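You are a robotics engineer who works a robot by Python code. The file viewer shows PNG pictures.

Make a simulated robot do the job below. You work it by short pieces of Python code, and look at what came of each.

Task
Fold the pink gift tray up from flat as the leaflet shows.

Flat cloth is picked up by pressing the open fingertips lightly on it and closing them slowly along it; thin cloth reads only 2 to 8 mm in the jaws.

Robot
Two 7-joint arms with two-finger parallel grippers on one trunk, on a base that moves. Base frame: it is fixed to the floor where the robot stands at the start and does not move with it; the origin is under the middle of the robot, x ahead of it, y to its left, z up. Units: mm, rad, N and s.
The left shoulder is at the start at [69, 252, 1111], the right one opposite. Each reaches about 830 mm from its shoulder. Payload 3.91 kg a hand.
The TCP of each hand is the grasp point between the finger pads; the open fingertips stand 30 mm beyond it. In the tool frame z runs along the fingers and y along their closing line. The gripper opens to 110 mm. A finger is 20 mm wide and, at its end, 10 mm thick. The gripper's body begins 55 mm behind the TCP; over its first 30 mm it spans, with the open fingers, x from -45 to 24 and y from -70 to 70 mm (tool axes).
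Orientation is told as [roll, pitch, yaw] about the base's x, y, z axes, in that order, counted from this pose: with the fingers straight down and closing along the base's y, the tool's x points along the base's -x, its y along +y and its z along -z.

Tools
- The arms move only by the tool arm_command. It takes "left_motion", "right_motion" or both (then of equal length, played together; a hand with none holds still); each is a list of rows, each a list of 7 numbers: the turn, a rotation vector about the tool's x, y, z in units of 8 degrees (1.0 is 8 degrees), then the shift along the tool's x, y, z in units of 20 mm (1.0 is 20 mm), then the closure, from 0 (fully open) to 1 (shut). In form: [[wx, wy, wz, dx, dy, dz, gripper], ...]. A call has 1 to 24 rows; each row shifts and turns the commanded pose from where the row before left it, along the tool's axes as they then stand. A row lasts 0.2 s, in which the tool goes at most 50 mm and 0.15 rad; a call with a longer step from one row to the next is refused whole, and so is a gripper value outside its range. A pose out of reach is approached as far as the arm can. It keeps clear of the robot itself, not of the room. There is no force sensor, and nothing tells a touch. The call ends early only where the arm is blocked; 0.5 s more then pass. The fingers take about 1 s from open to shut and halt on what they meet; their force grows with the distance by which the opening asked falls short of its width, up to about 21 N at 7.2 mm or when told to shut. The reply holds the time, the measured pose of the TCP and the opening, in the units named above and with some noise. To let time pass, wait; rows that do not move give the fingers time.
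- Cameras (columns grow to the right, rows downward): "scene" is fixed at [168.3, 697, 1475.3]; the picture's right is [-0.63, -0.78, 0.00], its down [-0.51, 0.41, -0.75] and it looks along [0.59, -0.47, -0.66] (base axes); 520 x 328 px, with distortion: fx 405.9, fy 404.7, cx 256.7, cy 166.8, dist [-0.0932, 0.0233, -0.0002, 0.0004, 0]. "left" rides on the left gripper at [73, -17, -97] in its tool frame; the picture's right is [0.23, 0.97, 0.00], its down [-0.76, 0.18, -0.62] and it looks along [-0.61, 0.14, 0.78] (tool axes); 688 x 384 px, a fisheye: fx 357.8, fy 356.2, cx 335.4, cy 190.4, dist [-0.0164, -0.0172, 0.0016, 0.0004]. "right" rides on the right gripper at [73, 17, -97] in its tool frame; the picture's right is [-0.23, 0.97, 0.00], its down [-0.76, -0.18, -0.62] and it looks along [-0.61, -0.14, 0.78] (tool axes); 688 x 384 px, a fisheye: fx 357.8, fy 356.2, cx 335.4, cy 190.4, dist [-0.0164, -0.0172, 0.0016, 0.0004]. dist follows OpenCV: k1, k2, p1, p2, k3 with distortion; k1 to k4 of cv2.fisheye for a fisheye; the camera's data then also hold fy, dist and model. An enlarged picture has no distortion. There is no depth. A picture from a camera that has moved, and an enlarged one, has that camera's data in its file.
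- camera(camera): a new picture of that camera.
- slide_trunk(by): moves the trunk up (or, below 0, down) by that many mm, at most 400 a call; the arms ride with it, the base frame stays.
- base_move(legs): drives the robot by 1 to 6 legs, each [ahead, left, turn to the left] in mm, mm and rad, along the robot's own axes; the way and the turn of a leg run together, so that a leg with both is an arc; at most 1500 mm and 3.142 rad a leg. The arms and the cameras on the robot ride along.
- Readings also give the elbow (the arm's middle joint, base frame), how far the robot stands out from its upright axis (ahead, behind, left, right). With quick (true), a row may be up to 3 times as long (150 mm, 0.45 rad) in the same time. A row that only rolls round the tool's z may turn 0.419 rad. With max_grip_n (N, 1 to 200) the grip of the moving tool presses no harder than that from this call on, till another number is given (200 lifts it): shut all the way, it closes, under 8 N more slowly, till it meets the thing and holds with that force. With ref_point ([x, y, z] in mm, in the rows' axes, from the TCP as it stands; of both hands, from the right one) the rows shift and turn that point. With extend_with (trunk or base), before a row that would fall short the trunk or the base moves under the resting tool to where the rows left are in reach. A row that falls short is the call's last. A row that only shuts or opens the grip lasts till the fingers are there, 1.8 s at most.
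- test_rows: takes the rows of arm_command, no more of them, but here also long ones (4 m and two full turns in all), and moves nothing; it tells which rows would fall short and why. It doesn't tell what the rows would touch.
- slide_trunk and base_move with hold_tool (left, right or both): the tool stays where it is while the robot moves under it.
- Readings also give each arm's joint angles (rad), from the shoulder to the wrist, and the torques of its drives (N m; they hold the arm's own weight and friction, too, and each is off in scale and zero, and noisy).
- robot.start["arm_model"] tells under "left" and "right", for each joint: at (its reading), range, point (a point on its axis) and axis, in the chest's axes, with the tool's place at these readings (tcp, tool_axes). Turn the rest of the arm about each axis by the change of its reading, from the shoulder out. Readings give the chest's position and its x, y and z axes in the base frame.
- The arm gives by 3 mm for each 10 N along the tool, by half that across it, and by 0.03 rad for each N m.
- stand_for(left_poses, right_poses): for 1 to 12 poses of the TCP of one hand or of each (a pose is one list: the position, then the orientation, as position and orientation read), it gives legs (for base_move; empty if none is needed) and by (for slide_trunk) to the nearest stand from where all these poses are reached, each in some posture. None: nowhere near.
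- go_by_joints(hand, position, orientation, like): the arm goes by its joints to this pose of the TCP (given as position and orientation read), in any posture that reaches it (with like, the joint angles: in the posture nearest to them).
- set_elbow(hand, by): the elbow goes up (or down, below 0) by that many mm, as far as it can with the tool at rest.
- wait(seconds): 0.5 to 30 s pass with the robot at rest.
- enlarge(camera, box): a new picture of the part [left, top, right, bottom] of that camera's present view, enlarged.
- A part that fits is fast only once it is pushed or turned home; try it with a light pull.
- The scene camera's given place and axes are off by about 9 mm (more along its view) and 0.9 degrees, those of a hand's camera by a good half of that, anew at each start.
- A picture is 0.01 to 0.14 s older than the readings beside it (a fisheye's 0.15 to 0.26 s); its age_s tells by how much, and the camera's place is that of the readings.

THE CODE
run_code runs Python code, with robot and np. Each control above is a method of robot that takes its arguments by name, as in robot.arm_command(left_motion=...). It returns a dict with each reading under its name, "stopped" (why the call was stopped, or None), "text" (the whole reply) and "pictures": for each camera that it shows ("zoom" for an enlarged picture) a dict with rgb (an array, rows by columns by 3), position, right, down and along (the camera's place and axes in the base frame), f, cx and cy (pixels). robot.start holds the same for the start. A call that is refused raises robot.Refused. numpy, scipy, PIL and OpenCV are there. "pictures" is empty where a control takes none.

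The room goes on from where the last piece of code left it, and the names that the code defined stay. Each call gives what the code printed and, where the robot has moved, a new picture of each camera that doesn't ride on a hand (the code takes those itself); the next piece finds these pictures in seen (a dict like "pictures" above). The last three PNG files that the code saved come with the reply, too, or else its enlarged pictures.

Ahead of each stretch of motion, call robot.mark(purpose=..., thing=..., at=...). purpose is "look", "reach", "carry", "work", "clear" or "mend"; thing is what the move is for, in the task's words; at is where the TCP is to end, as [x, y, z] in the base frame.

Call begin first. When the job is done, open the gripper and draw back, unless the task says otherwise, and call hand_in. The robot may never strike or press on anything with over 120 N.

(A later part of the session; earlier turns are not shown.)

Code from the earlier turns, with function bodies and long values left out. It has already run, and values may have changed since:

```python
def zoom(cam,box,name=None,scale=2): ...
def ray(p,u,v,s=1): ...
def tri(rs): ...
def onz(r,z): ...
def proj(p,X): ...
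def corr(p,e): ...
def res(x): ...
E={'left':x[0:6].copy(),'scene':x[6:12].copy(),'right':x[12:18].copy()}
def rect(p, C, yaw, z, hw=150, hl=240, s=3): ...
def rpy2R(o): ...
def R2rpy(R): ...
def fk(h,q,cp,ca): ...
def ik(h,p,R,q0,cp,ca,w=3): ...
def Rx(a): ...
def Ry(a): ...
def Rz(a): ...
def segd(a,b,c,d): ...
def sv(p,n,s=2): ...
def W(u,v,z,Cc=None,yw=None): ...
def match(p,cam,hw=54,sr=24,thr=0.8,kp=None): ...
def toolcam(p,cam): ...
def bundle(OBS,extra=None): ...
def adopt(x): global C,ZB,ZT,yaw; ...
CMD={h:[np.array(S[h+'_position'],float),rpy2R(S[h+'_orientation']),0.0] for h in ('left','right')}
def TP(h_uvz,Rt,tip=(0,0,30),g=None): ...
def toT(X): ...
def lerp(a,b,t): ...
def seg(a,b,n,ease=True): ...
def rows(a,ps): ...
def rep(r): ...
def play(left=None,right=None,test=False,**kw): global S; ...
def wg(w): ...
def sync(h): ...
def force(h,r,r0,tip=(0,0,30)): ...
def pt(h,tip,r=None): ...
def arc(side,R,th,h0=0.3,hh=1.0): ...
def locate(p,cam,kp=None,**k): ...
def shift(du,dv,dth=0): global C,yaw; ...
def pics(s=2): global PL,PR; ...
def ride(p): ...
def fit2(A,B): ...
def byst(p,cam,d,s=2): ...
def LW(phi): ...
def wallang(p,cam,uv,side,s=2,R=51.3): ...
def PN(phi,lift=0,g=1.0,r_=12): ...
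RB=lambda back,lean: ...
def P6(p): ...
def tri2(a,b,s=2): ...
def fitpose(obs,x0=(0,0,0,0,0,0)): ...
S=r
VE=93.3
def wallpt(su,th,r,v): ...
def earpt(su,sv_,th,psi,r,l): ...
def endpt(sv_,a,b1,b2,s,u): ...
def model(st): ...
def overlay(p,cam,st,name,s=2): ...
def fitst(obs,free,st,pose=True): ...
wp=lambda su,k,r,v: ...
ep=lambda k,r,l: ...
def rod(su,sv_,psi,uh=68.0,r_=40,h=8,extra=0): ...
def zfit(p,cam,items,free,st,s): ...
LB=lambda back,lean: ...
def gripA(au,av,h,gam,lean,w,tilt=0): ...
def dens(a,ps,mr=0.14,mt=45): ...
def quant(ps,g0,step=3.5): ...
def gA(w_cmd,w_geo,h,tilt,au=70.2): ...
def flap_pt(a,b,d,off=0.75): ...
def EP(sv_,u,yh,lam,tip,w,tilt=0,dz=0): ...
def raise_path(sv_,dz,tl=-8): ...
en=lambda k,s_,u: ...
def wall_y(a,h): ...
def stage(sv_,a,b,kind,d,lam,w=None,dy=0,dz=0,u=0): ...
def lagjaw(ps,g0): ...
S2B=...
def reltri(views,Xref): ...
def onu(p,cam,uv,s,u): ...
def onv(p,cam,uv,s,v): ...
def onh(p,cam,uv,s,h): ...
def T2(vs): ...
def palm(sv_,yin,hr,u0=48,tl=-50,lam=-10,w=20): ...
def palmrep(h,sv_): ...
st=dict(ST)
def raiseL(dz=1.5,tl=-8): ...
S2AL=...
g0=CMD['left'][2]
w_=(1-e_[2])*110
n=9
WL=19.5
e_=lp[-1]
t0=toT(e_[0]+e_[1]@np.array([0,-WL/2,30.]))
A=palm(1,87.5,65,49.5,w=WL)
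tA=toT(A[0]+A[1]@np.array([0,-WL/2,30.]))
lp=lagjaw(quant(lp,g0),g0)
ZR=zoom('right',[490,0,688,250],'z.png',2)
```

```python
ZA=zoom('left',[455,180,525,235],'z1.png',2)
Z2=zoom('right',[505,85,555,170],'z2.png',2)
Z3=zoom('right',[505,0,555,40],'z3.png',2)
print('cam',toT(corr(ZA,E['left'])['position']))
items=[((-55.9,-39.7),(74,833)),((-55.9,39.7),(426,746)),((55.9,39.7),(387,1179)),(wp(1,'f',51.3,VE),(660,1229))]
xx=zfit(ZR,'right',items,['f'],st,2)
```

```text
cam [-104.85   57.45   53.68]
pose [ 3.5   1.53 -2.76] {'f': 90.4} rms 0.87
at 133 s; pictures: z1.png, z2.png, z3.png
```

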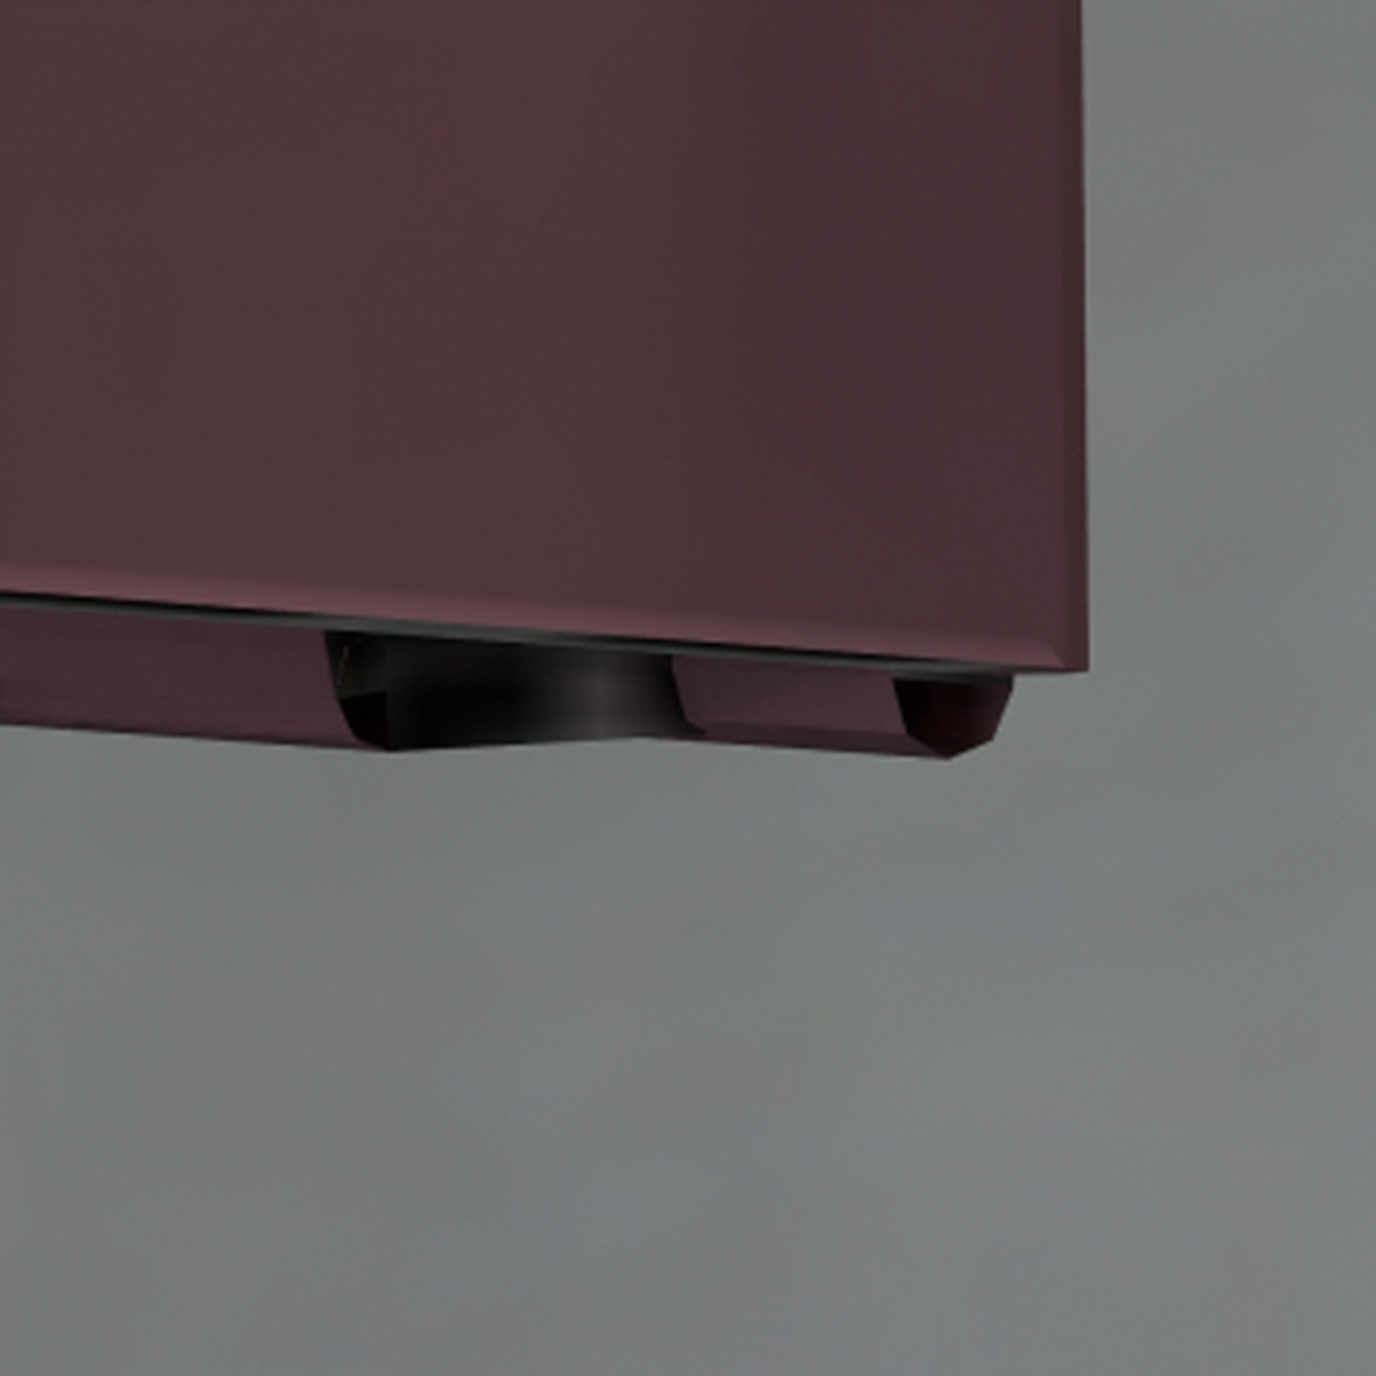

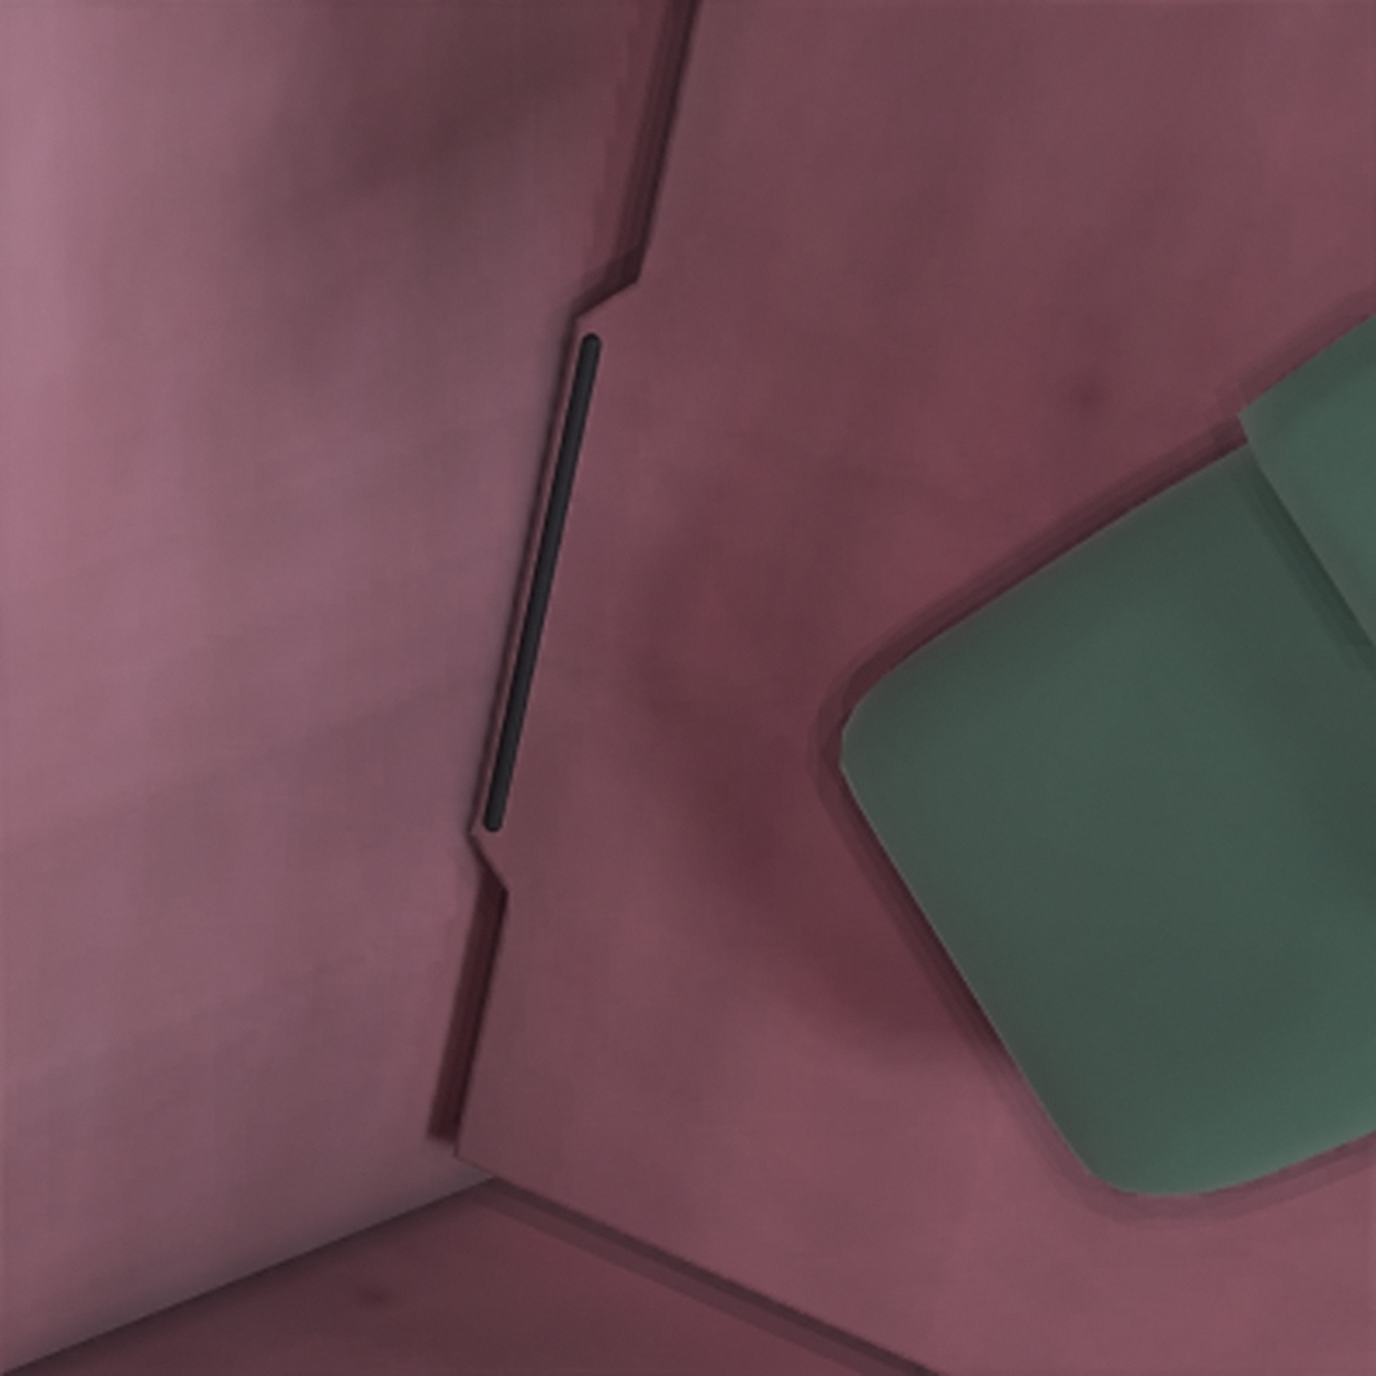

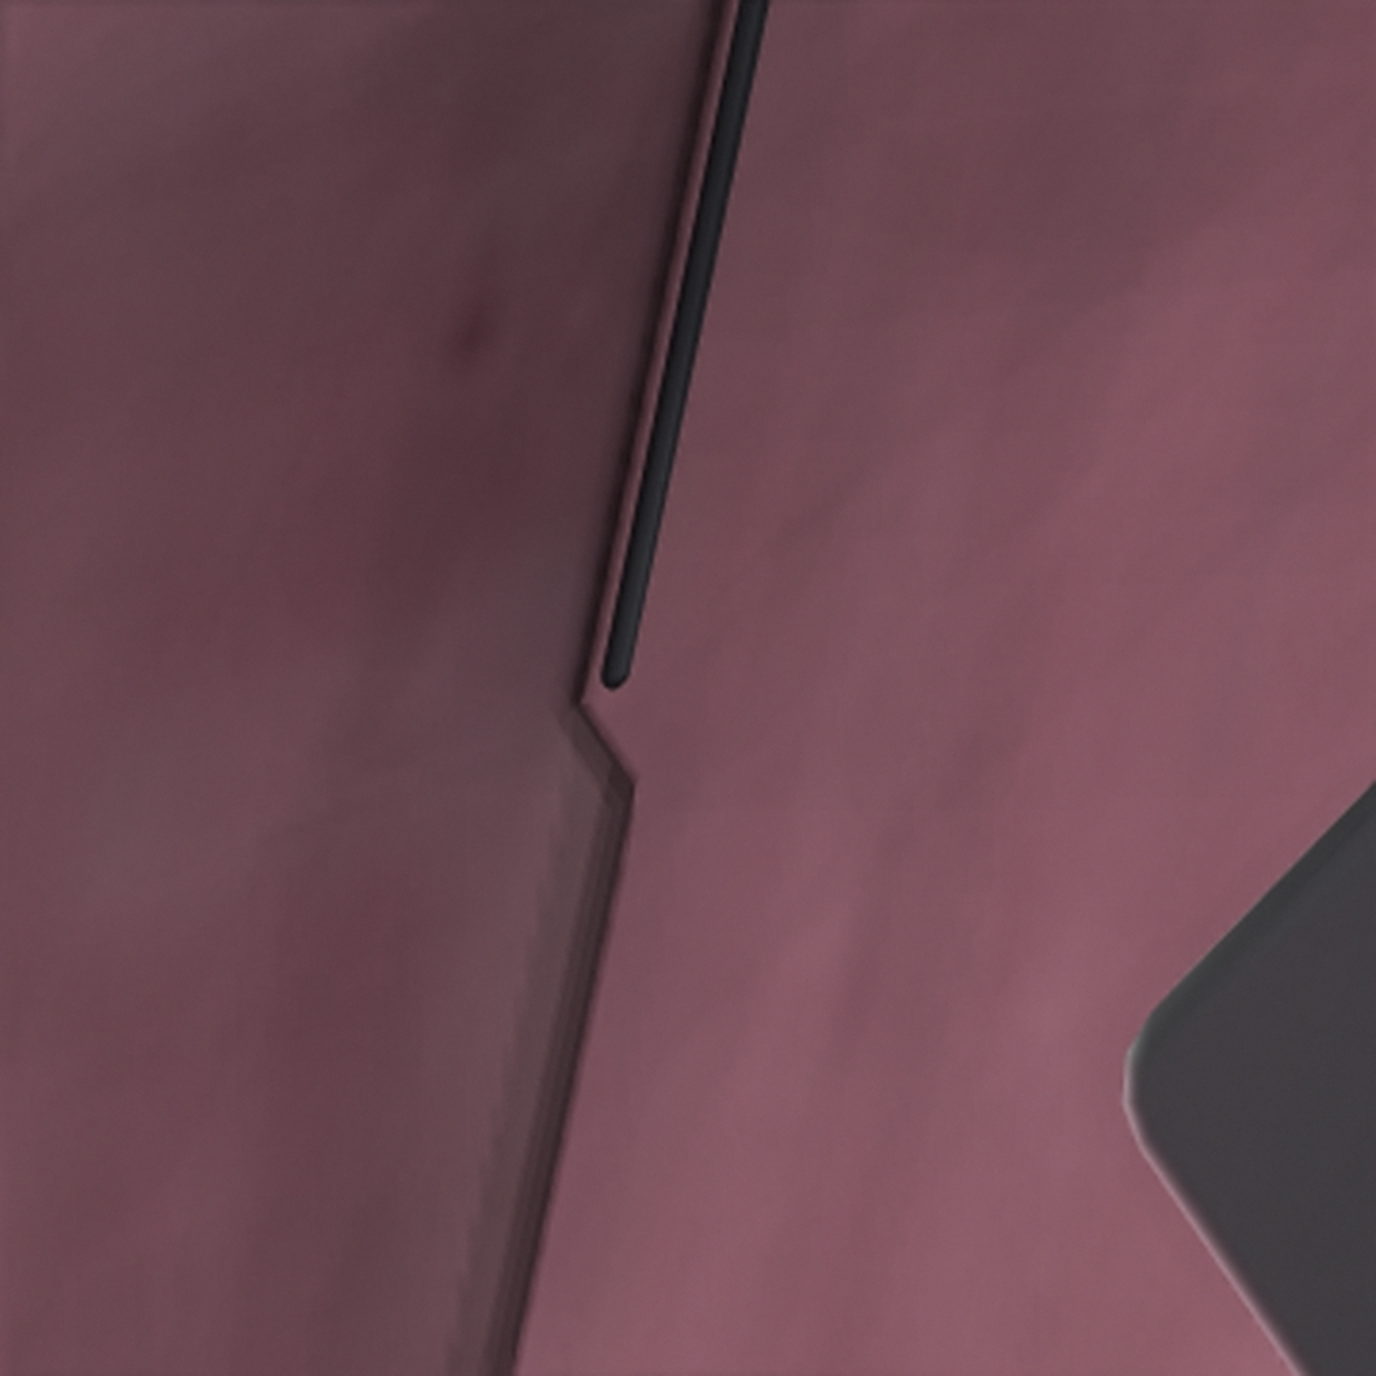

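```python
shift(3.0,1.2,-2.75)
print('cam',toT(corr(ZA,E['left'])['position']))
print('spine end',[onu(ZA,'left',q,2,-63.6).round(2) for q in ((326,632),(388,750),(640,737))])
print('wall end',[onu(ZA,'left',q,2,-66).round(2) for q in ((893,680),(945,758),(1013,677))])
print('near wall corner',[onu(ZA,'left',(1088,670),2,u).round(2) for u in (-67,-69)])
print('tabs',[onh(Z2,'right',q,2,1.7).round(1) for q in ((577,318),(472,832))],onh(Z3,'right',(580,703),2,1.7).round(1))
palmrep('left',1)
print([pt('left',(10,S['left_grip_width']/2,z_)).round(1) for z_ in (30,0,-20,-30)],[pt('left',(-10,S['left_grip_width']/2,z_)).round(1) for z_ in (30,0,-10)])
print(rep(S))
```

```text
cam [-110.42   51.01   53.68]
spine end [array([-63.6 ,  89.78,  53.08]), array([-63.6 ,  90.69,  54.33]), array([-63.6,  94.1,  54. ])]
wall end [array([-66.  ,  95.24,  53.19]), array([-66.,  96.,  54.]), array([-66.  ,  96.88,  53.07])]
near wall corner [array([-67.  ,  96.87,  52.95]), array([-69.  ,  94.76,  52.99])]
tabs [array([24.3, 78.6,  1.7]), array([46.2, 78.7,  1.7])] [-24.   78.3   1.7]
rail over spine [-44.2  91.5  68.5] slope 6.1 tip in [37.  84.8 28. ] low [30.6 84.5 20.3] outer pad at top [-26.7  92.3  68.7]
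[array([ 26.8, 106.3,  22.7]), array([  4.5, 100.5,  41.8]), array([-10.3,  96.6,  54.6]), array([-17.8,  94.6,  61. ])] [array([ 39.8, 106.9,  37.9]), array([ 17.5, 101.1,  57.1]), array([10. , 99.1, 63.5])]
left tip [35.18 95.69 29.12] meas-cmd [-5.33 -1.83  2.68] rot [-0.48  0.36 -0.73] w 22.3 tq [13.42, 0.41, 5.36, -1.42, -0.88, -0.05, 0.01]
right tip [ 13.32 -36.34   3.58] meas-cmd [2.01 2.17 7.01] rot [ 0.44 -0.9  -0.  ] w 0.0 tq [9.43, -0.38, 0.99, 3.35, 0.69, 1.06, -0.05]
None
at 133 s; pictures: none, as the robot has not moved
```

```python
lp=[palm(1,87.8,68.5,38,lam=-9.5,w=19.5),palm(1,90.3,69.5,38,lam=-8.7,w=16),palm(1,93,70,38,lam=-8,w=12.5)]
g0=CMD['left'][2]
lp=lagjaw(lp,g0)
robot.mark(purpose='work',thing='left end flap of the pink gift tray',at=[float(v) for v in lp[-1][0]])
play(left=lp+[lp[-1]]*3);palmrep('left',1)
ZA=zoom('left',[435,170,535,245],'z1.png',1)
Z2=zoom('right',[505,85,555,170],'z2.png',2)
ZR=zoom('right',[490,0,688,250],'z3.png',2)
```

```text
left tip [37.44 97.63 31.45] meas-cmd [ 0.06 -1.53 -0.59] rot [-0.17 -0.13  0.08] w 13.1 tq [14.09, 1.12, 5.88, 1.83, -0.46, -0.45, -0.03]
right tip [ 13.1  -36.38   3.5 ] meas-cmd [1.9  2.08 6.91] rot [ 0.54 -0.66 -0.  ] w 0.0 tq [10.02, 0.59, 1.01, 1.97, 0.13, 1.04, -0.04]
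rail over spine [-41.6  91.5  69.4] slope 5.0 tip in [38.1 91.1 30.9] low [31.7 91.1 23.2] outer pad at top [-24.4  94.1  70.1]
at 136 s; pictures: scene, z1.png, z2.png, z3.png
```

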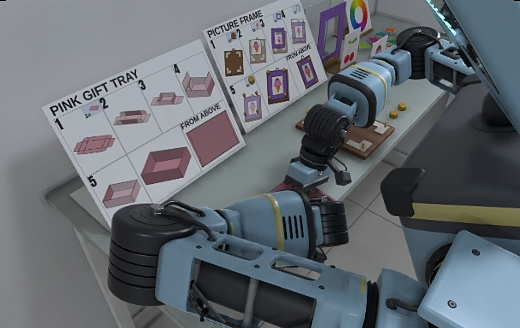

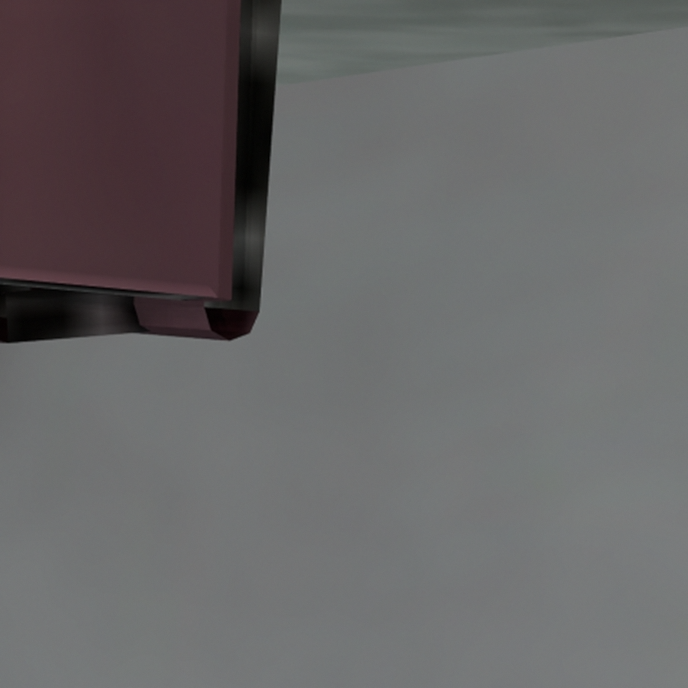

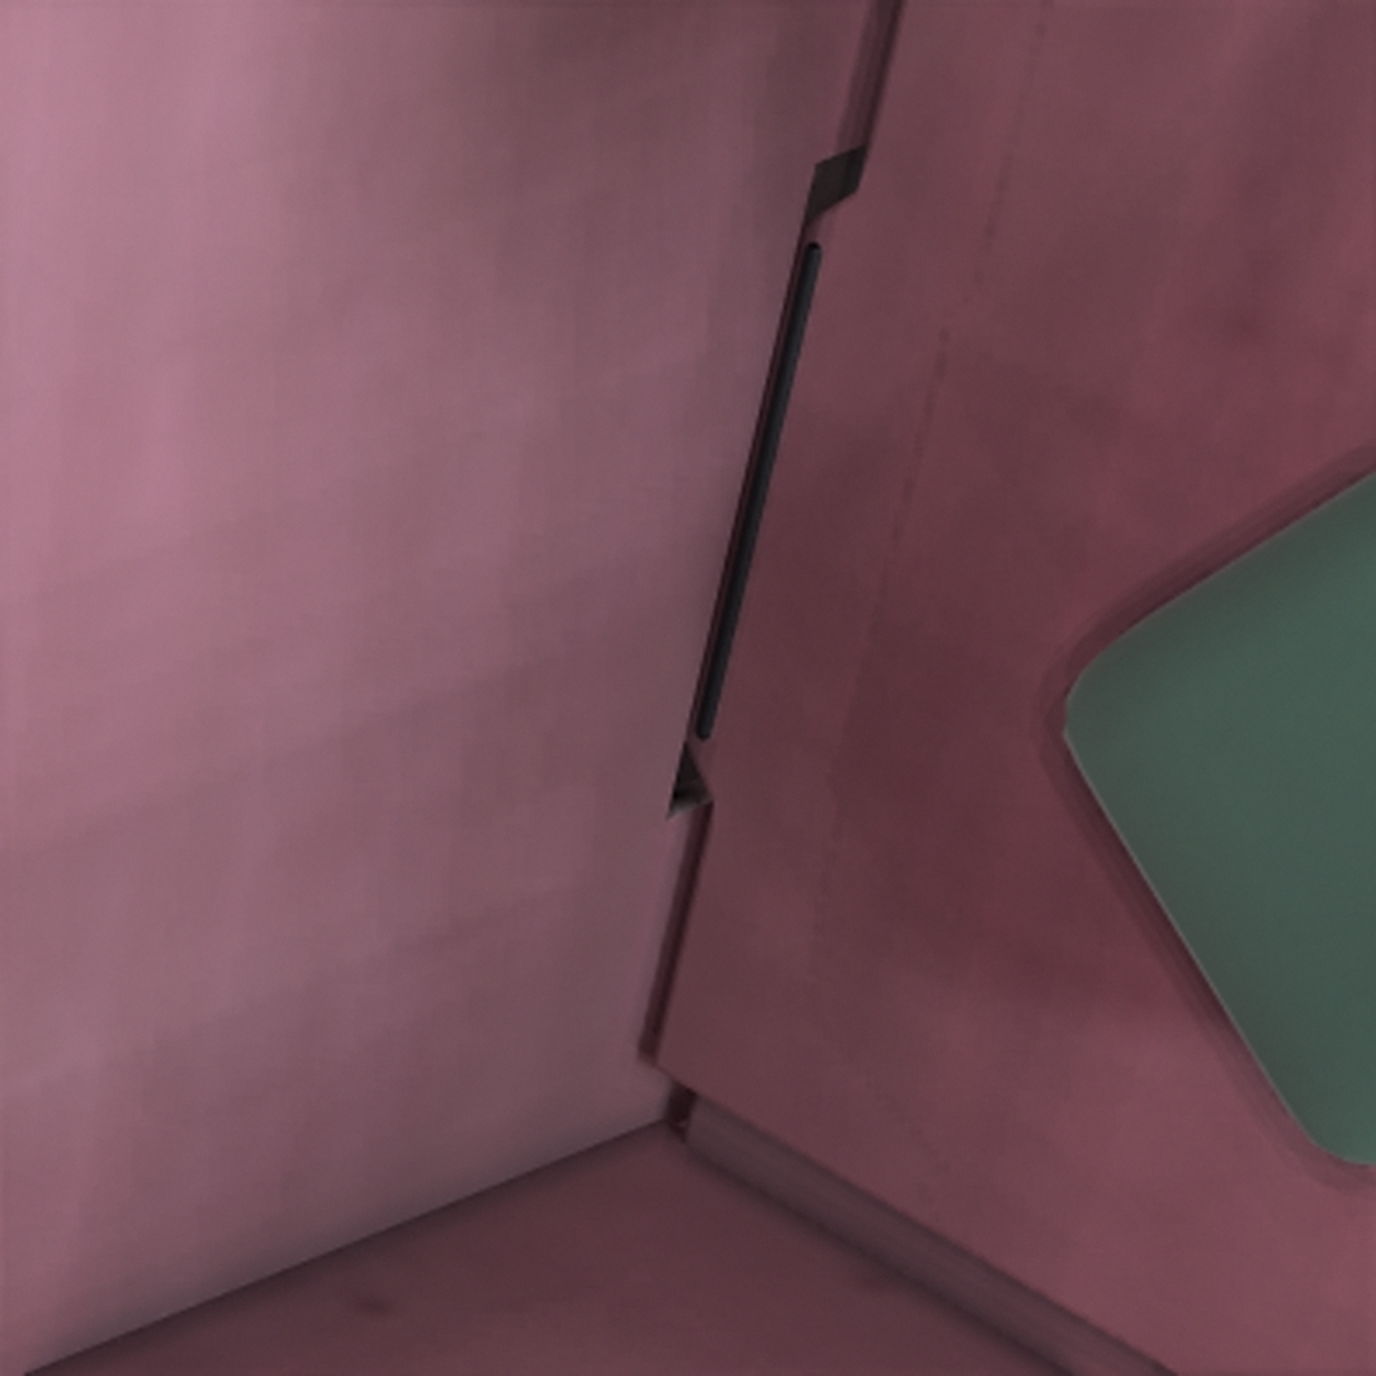

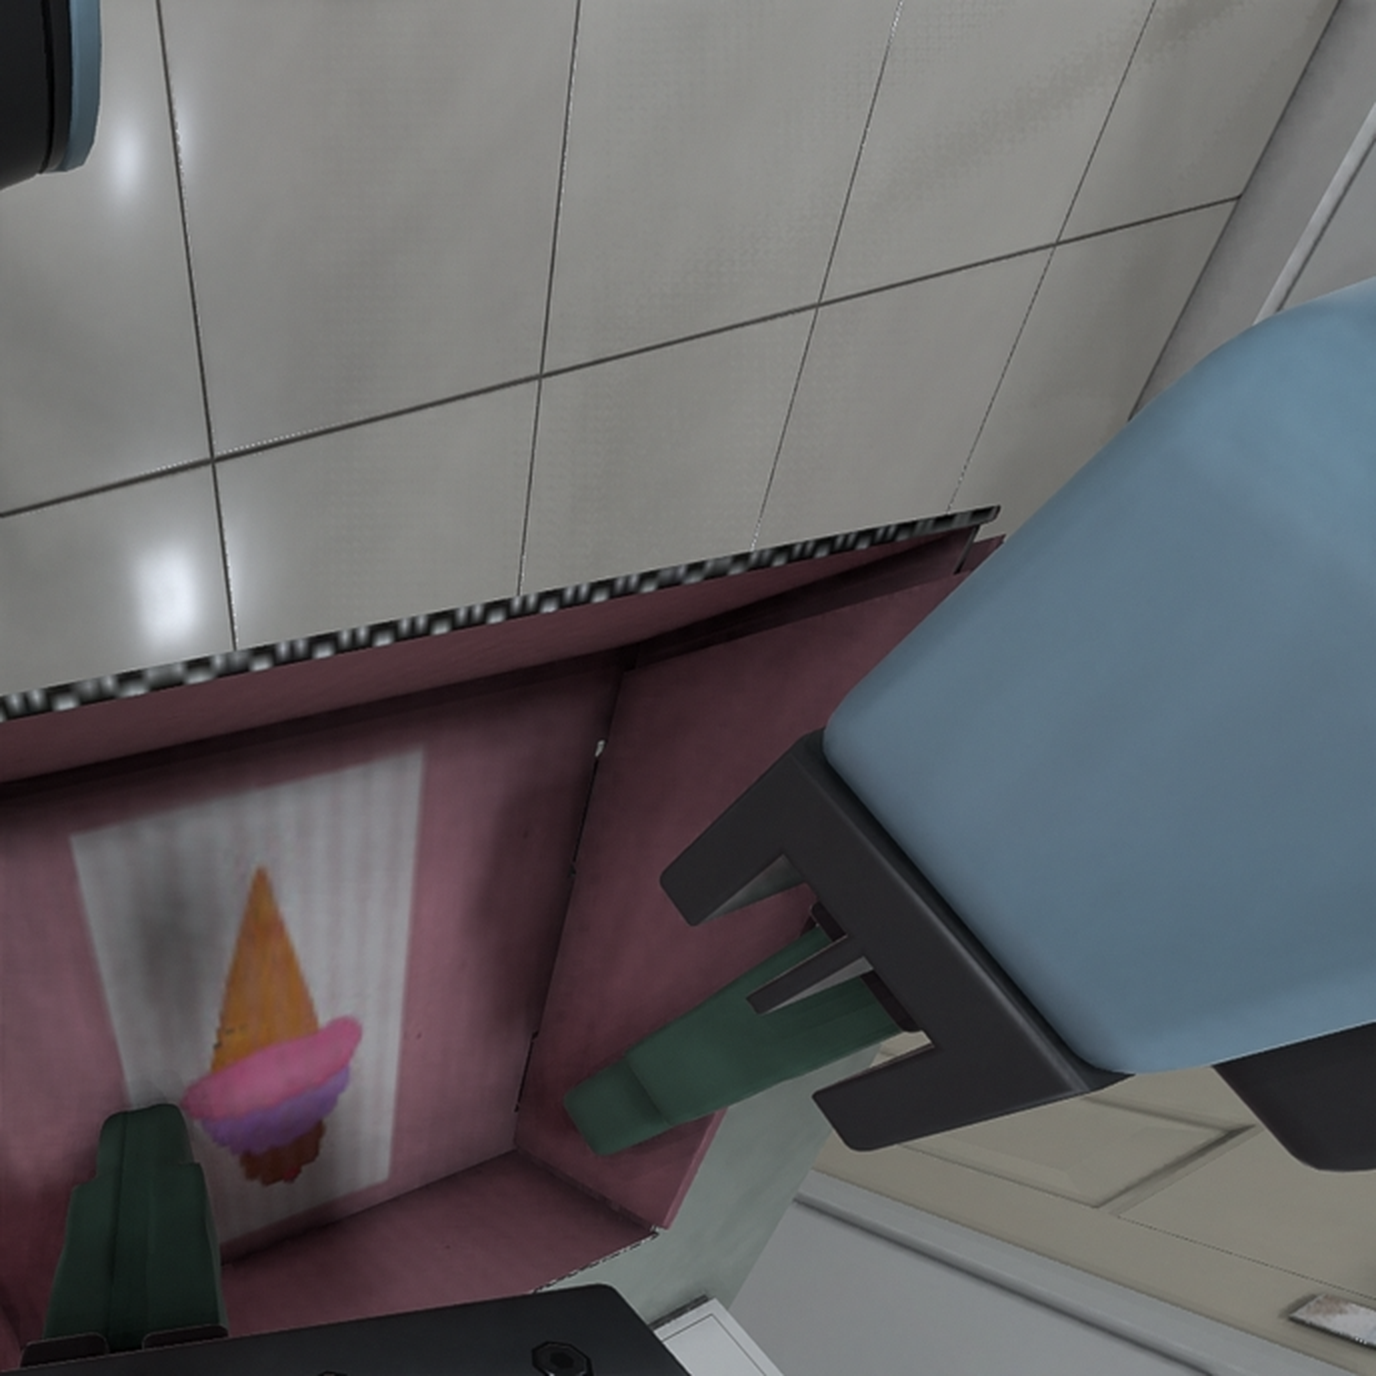

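```python
ZA=zoom('left',[425,175,495,230],'z1.png',2)
Z3=zoom('right',[515,0,565,40],'z3.png',2)
print('cam',toT(corr(ZA,E['left'])['position']))
print('slot corners',[onh(Z2,'right',q,2,1.5).round(1) for q in ((815,163),(862,147),(668,818),(708,800))])
s0=onh(Z2,'right',(815,163),2,1.5)[1]
for g in (1,1.5,2): print(g,'tab bottom',onv(Z2,'right',(803,225),2,s0+g).round(2),'flap edge',onv(Z2,'right',(858,190),2,s0+g).round(2))
```

```text
cam [-112.12   64.04   54.03]
slot corners [array([22.2, 91.7,  1.5]), array([22.2, 93.9,  1.5]), array([50.3, 92.1,  1.5]), array([50.2, 94.1,  1.5])]
1 tab bottom [25.14 92.66  0.81] flap edge [23.18 92.66  2.72]
1.5 tab bottom [25.41 93.16  0.41] flap edge [23.45 93.16  2.33]
2 tab bottom [25.68 93.66  0.01] flap edge [23.72 93.66  1.94]
at 136 s; pictures: z1.png, z3.png
```

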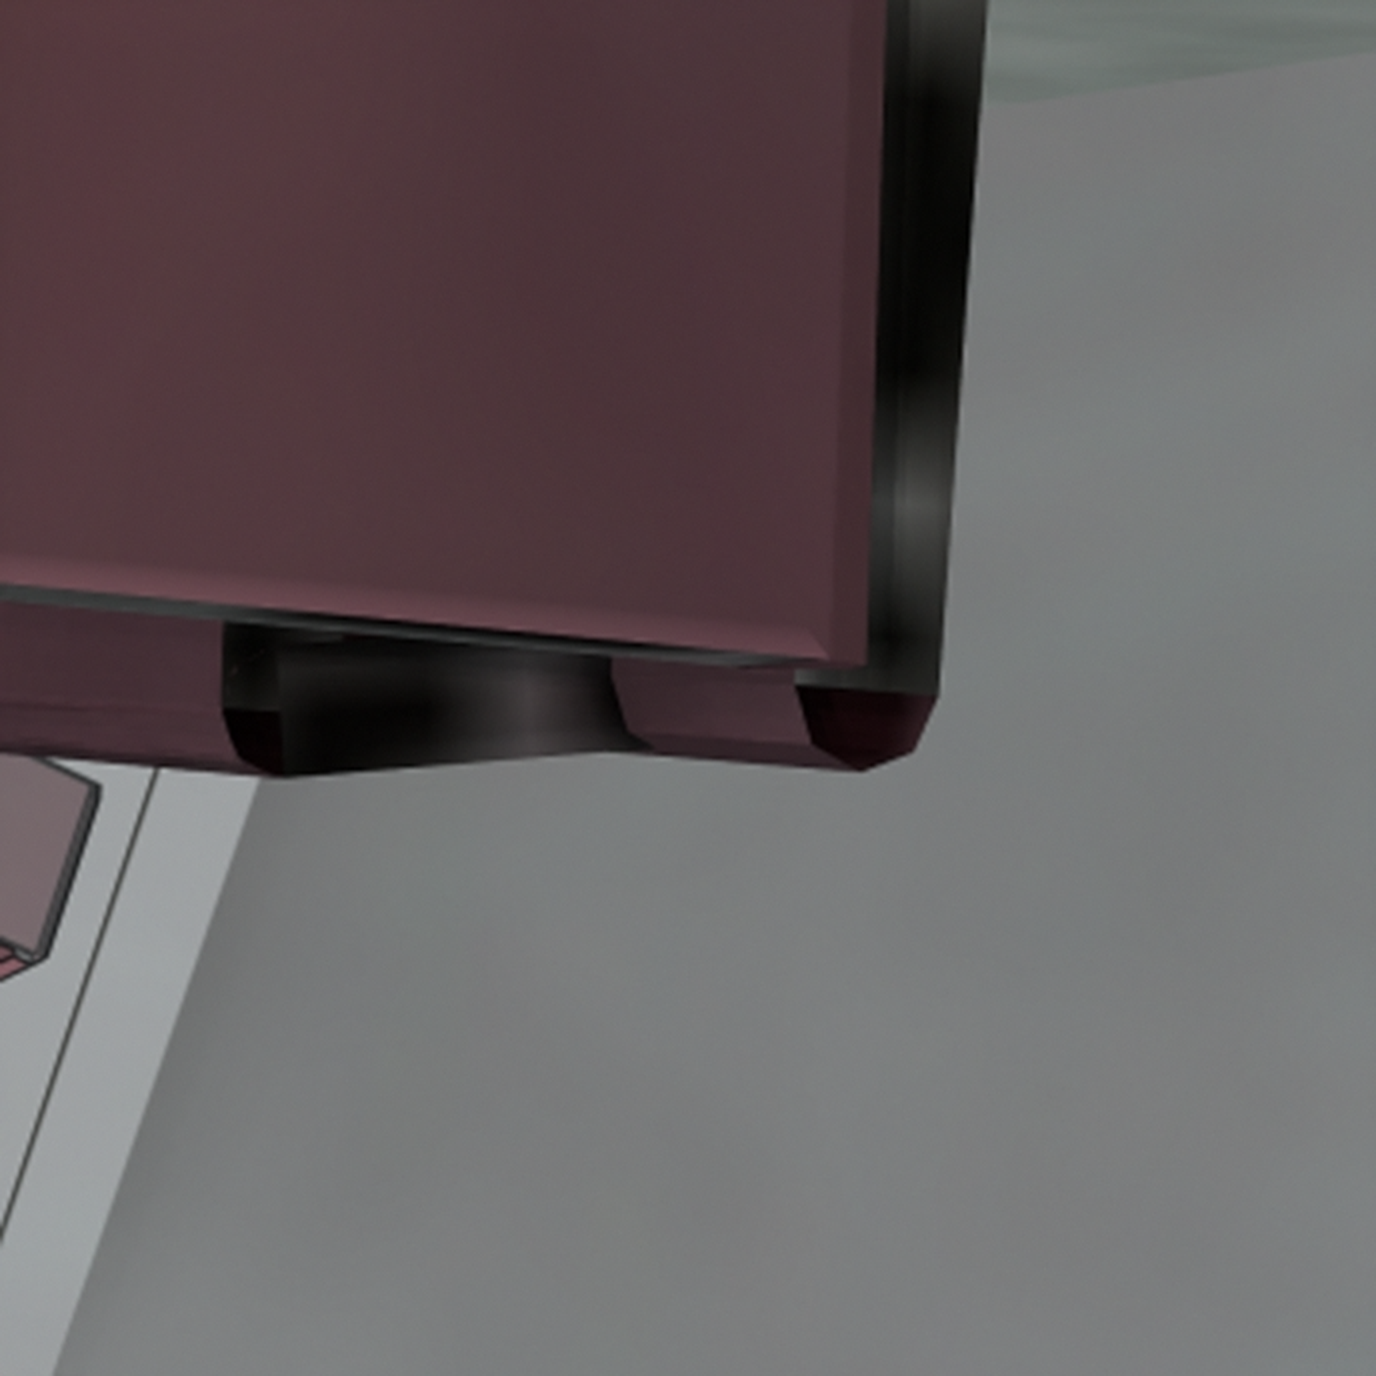

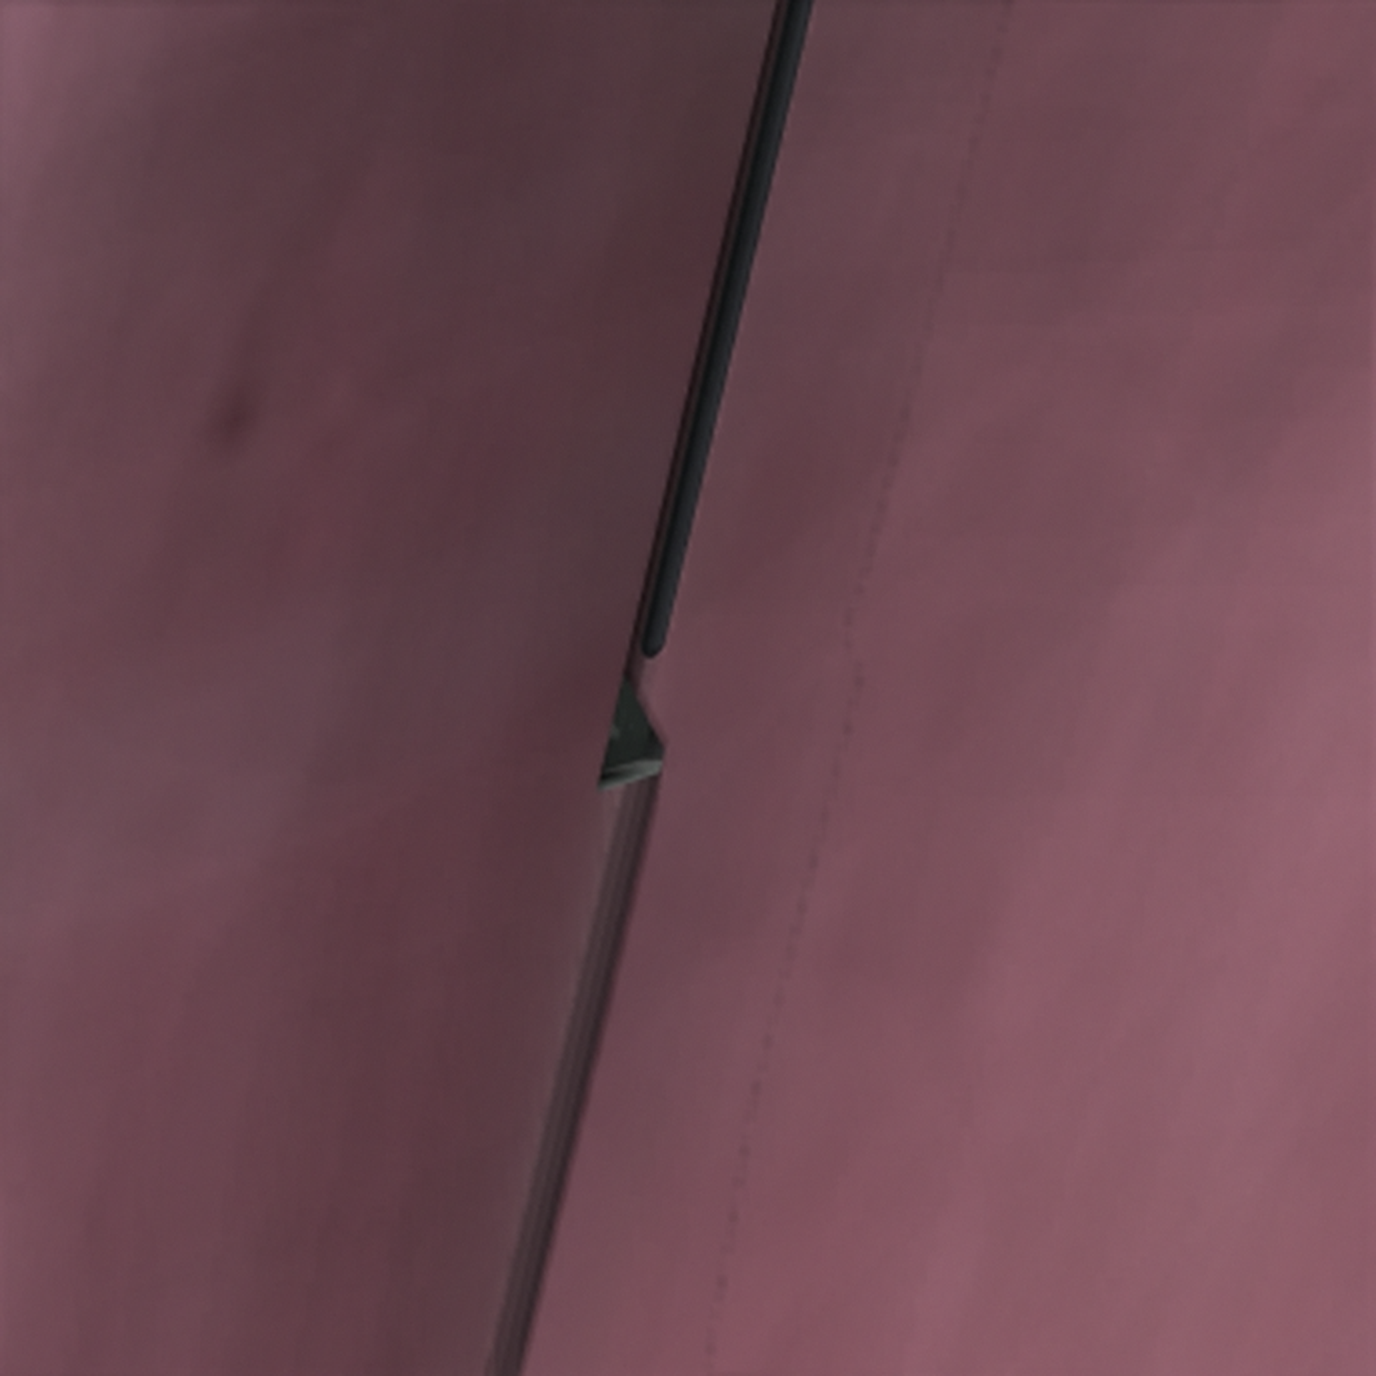

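```python
lp=[palm(1,yin,hr,u0,lam=-8,w=12.5) for yin,hr,u0 in ((92.8,65,41),(92.6,59,45),(92.6,54,47),(93,49,47),(93.5,44.5,47))]
robot.mark(purpose='work',thing='left end flap of the pink gift tray',at=[float(v) for v in lp[-1][0]])
play(left=lp+[lp[-1]]*2);palmrep('left',1)
Z2=zoom('right',[505,85,555,170],'z2.png',2)
Z3=zoom('right',[515,0,565,40],'z3.png',2)
```

```text
left tip [44.4  99.18 14.58] meas-cmd [-1.52 -0.27  8.57] rot [-0.25  1.3  -0.41] w 14.6 tq [7.39, -1.54, 1.9, 0.34, 0.6, 2.08, 0.15]
right tip [ 13.03 -36.42   3.58] meas-cmd [1.8  2.09 7.01] rot [ 0.43 -0.72 -0.  ] w 0.0 tq [9.77, 0.07, 0.24, 3.39, 0.69, 0.97, -0.03]
rail over spine [-33.4  91.5  54.3] slope 5.0 tip in [45.1 91.9 13.9] low [38.5 92.   6.4] outer pad at top [-16.5  97.   54.8]
at 137 s; pictures: scene, z2.png, z3.png
```

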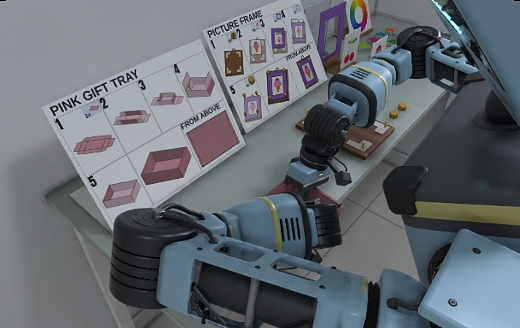

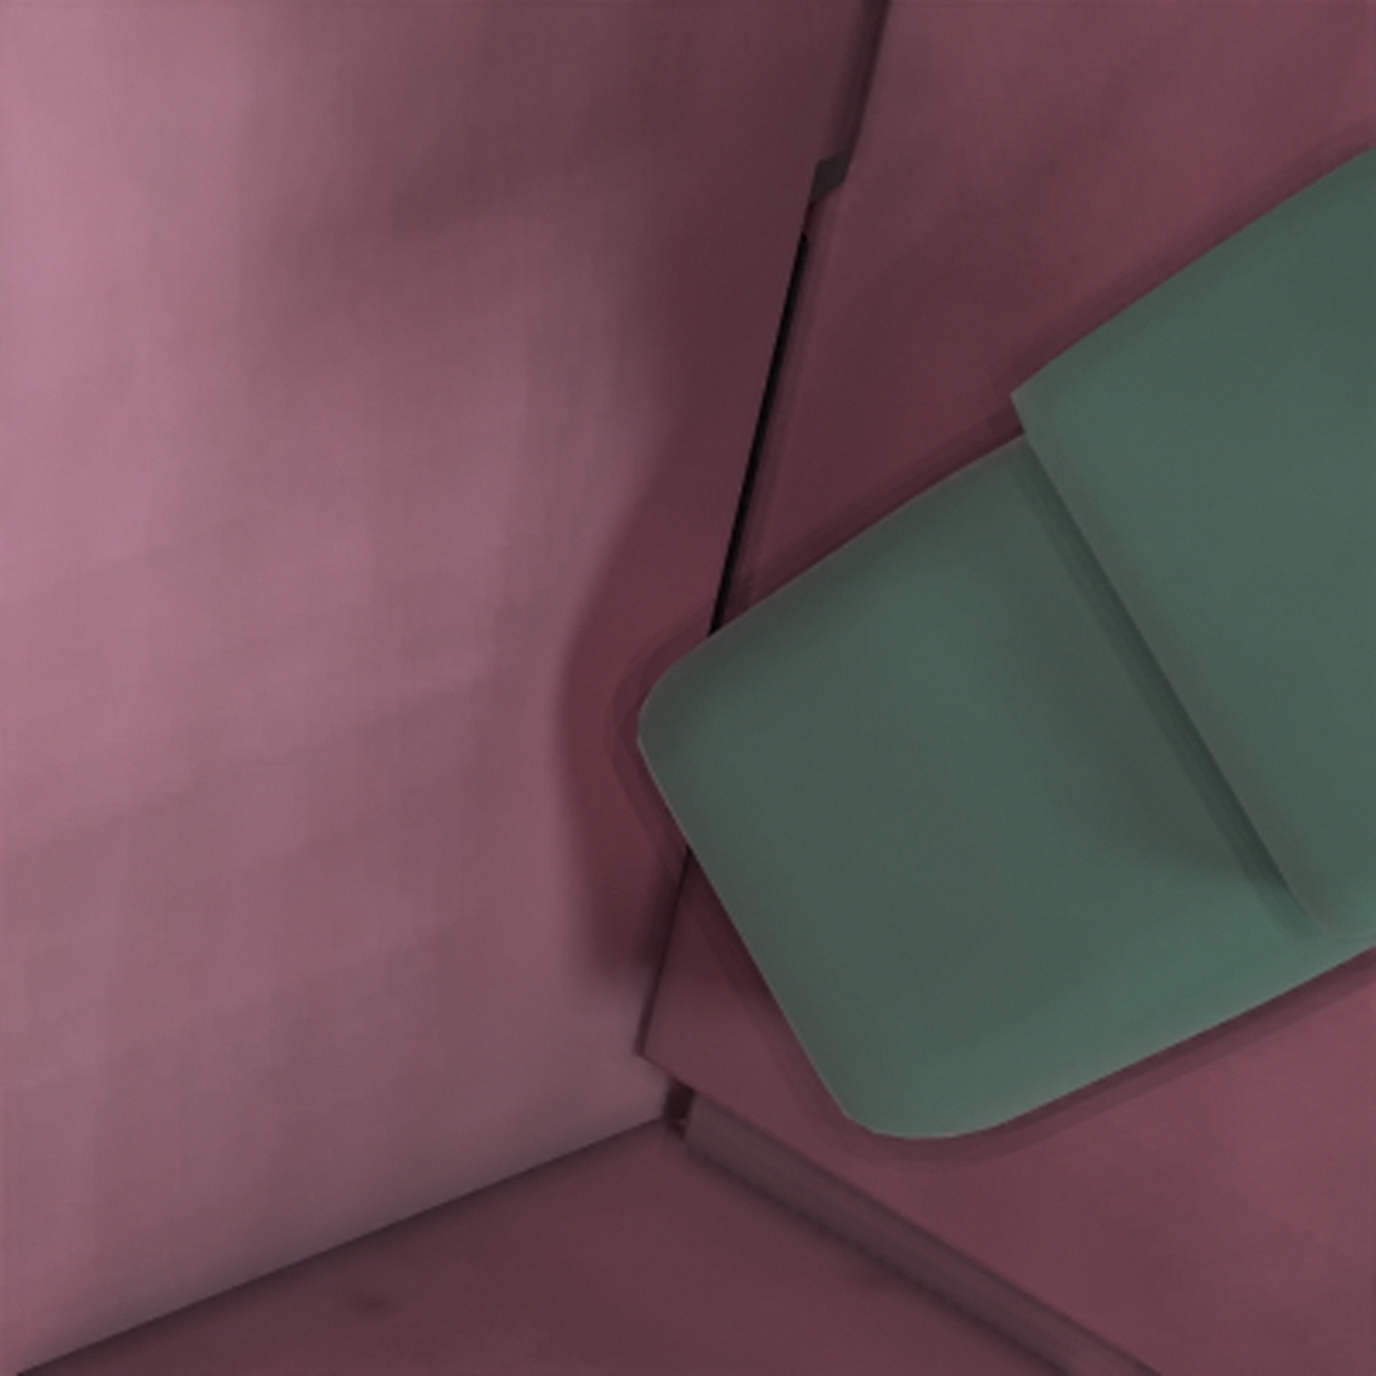

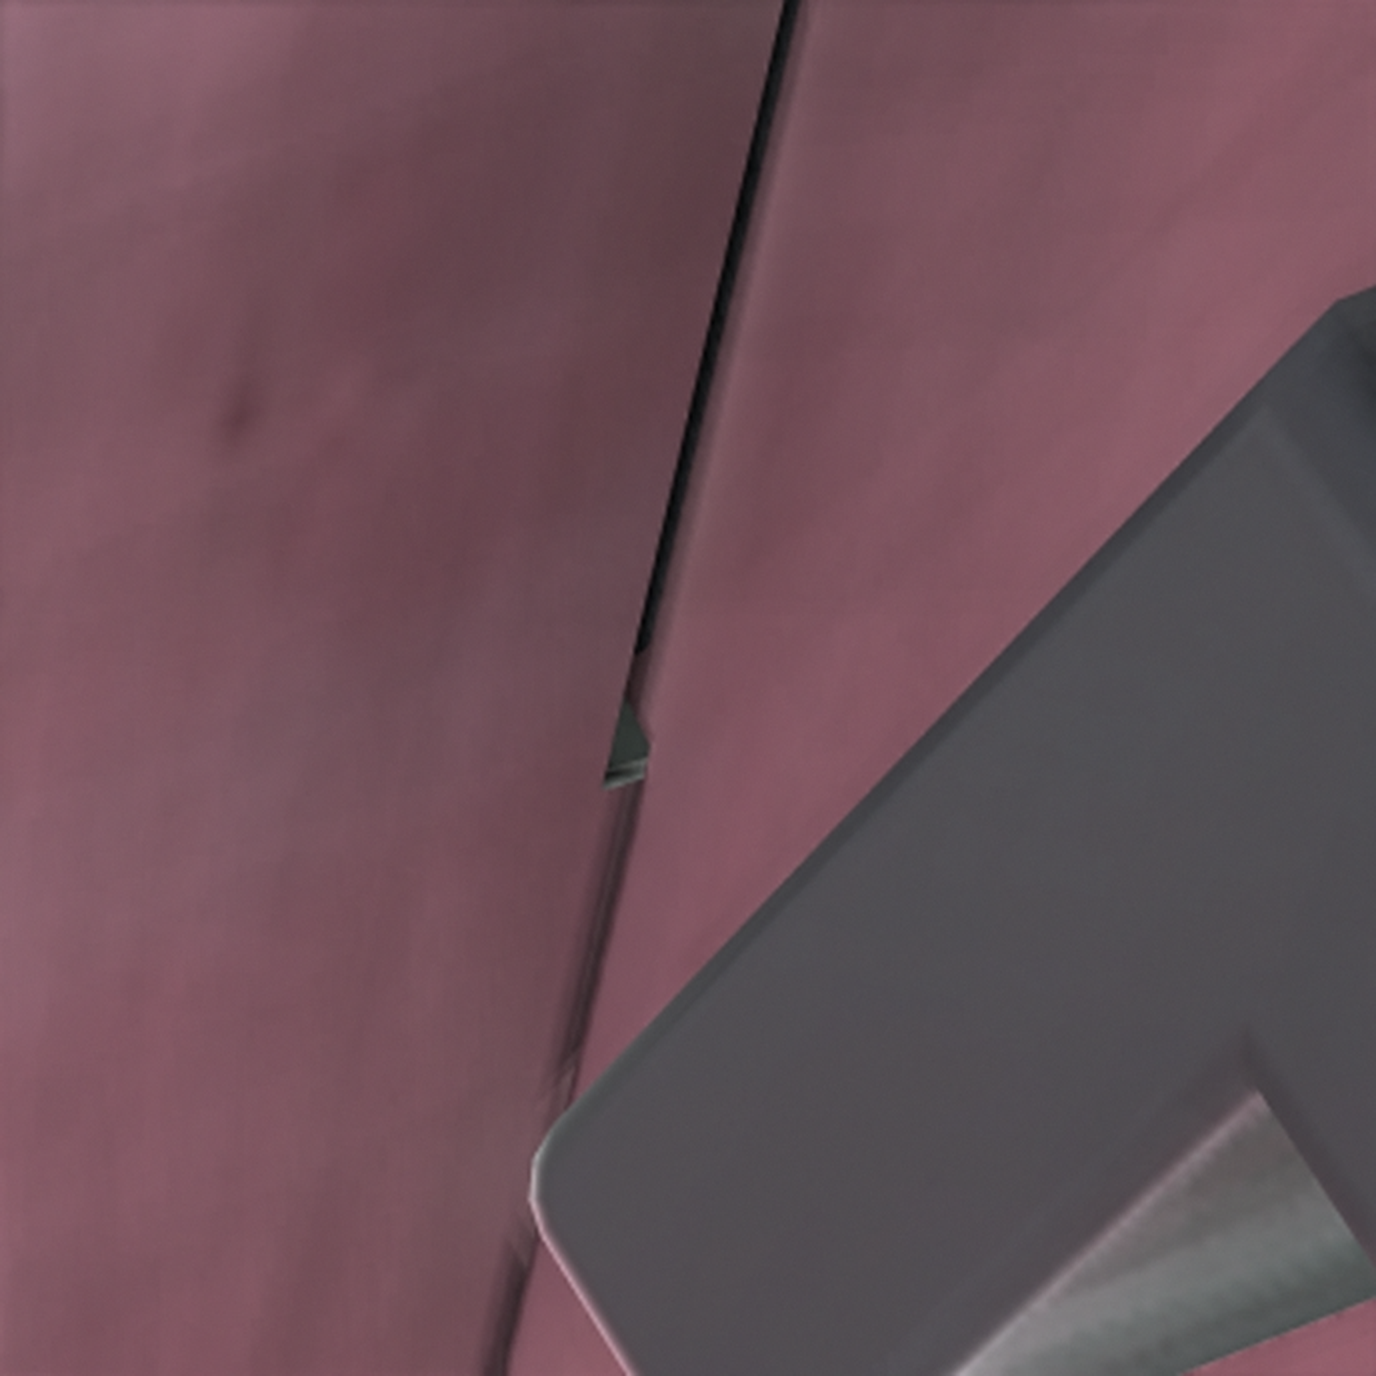

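```python
q=list(CMD['left']);q[2]=wg(30);lp=[q]
for yin,hr in ((93.3,50),(93,57),(93,66)):
    q=palm(1,yin,hr,47,lam=-8,w=12.5);q[2]=wg(30);lp.append(q)
robot.mark(purpose='clear',thing='left end flap of the pink gift tray',at=[float(v) for v in lp[-1][0]])
play(left=lp+[lp[-1]]*2);palmrep('left',1)
Z2=zoom('right',[505,85,555,170],'z1.png',1)
Z3=zoom('right',[515,0,565,40],'z2.png',1)
ZR=zoom('right',[490,0,688,250],'z3.png',2)
```

```text
left tip [46.76 96.17 27.06] meas-cmd [ 0.37 -2.98 -0.99] rot [ 0.09 -0.13 -0.19] w 29.7 tq [14.34, -0.01, 6.74, 1.28, -0.74, -0.59, -0.01]
right tip [ 13.17 -36.44   3.48] meas-cmd [2.   2.07 6.91] rot [ 0.43 -0.61 -0.  ] w 0.0 tq [9.78, 0.49, 0.73, 1.79, 0.22, 1.04, -0.1]
rail over spine [-32.4  91.5  65.1] slope 5.2 tip in [48.3 81.5 25.7] low [41.9 81.5 18. ] outer pad at top [-15.9 101.   66.4]
at 139 s; pictures: scene, z1.png, z2.png, z3.png
```

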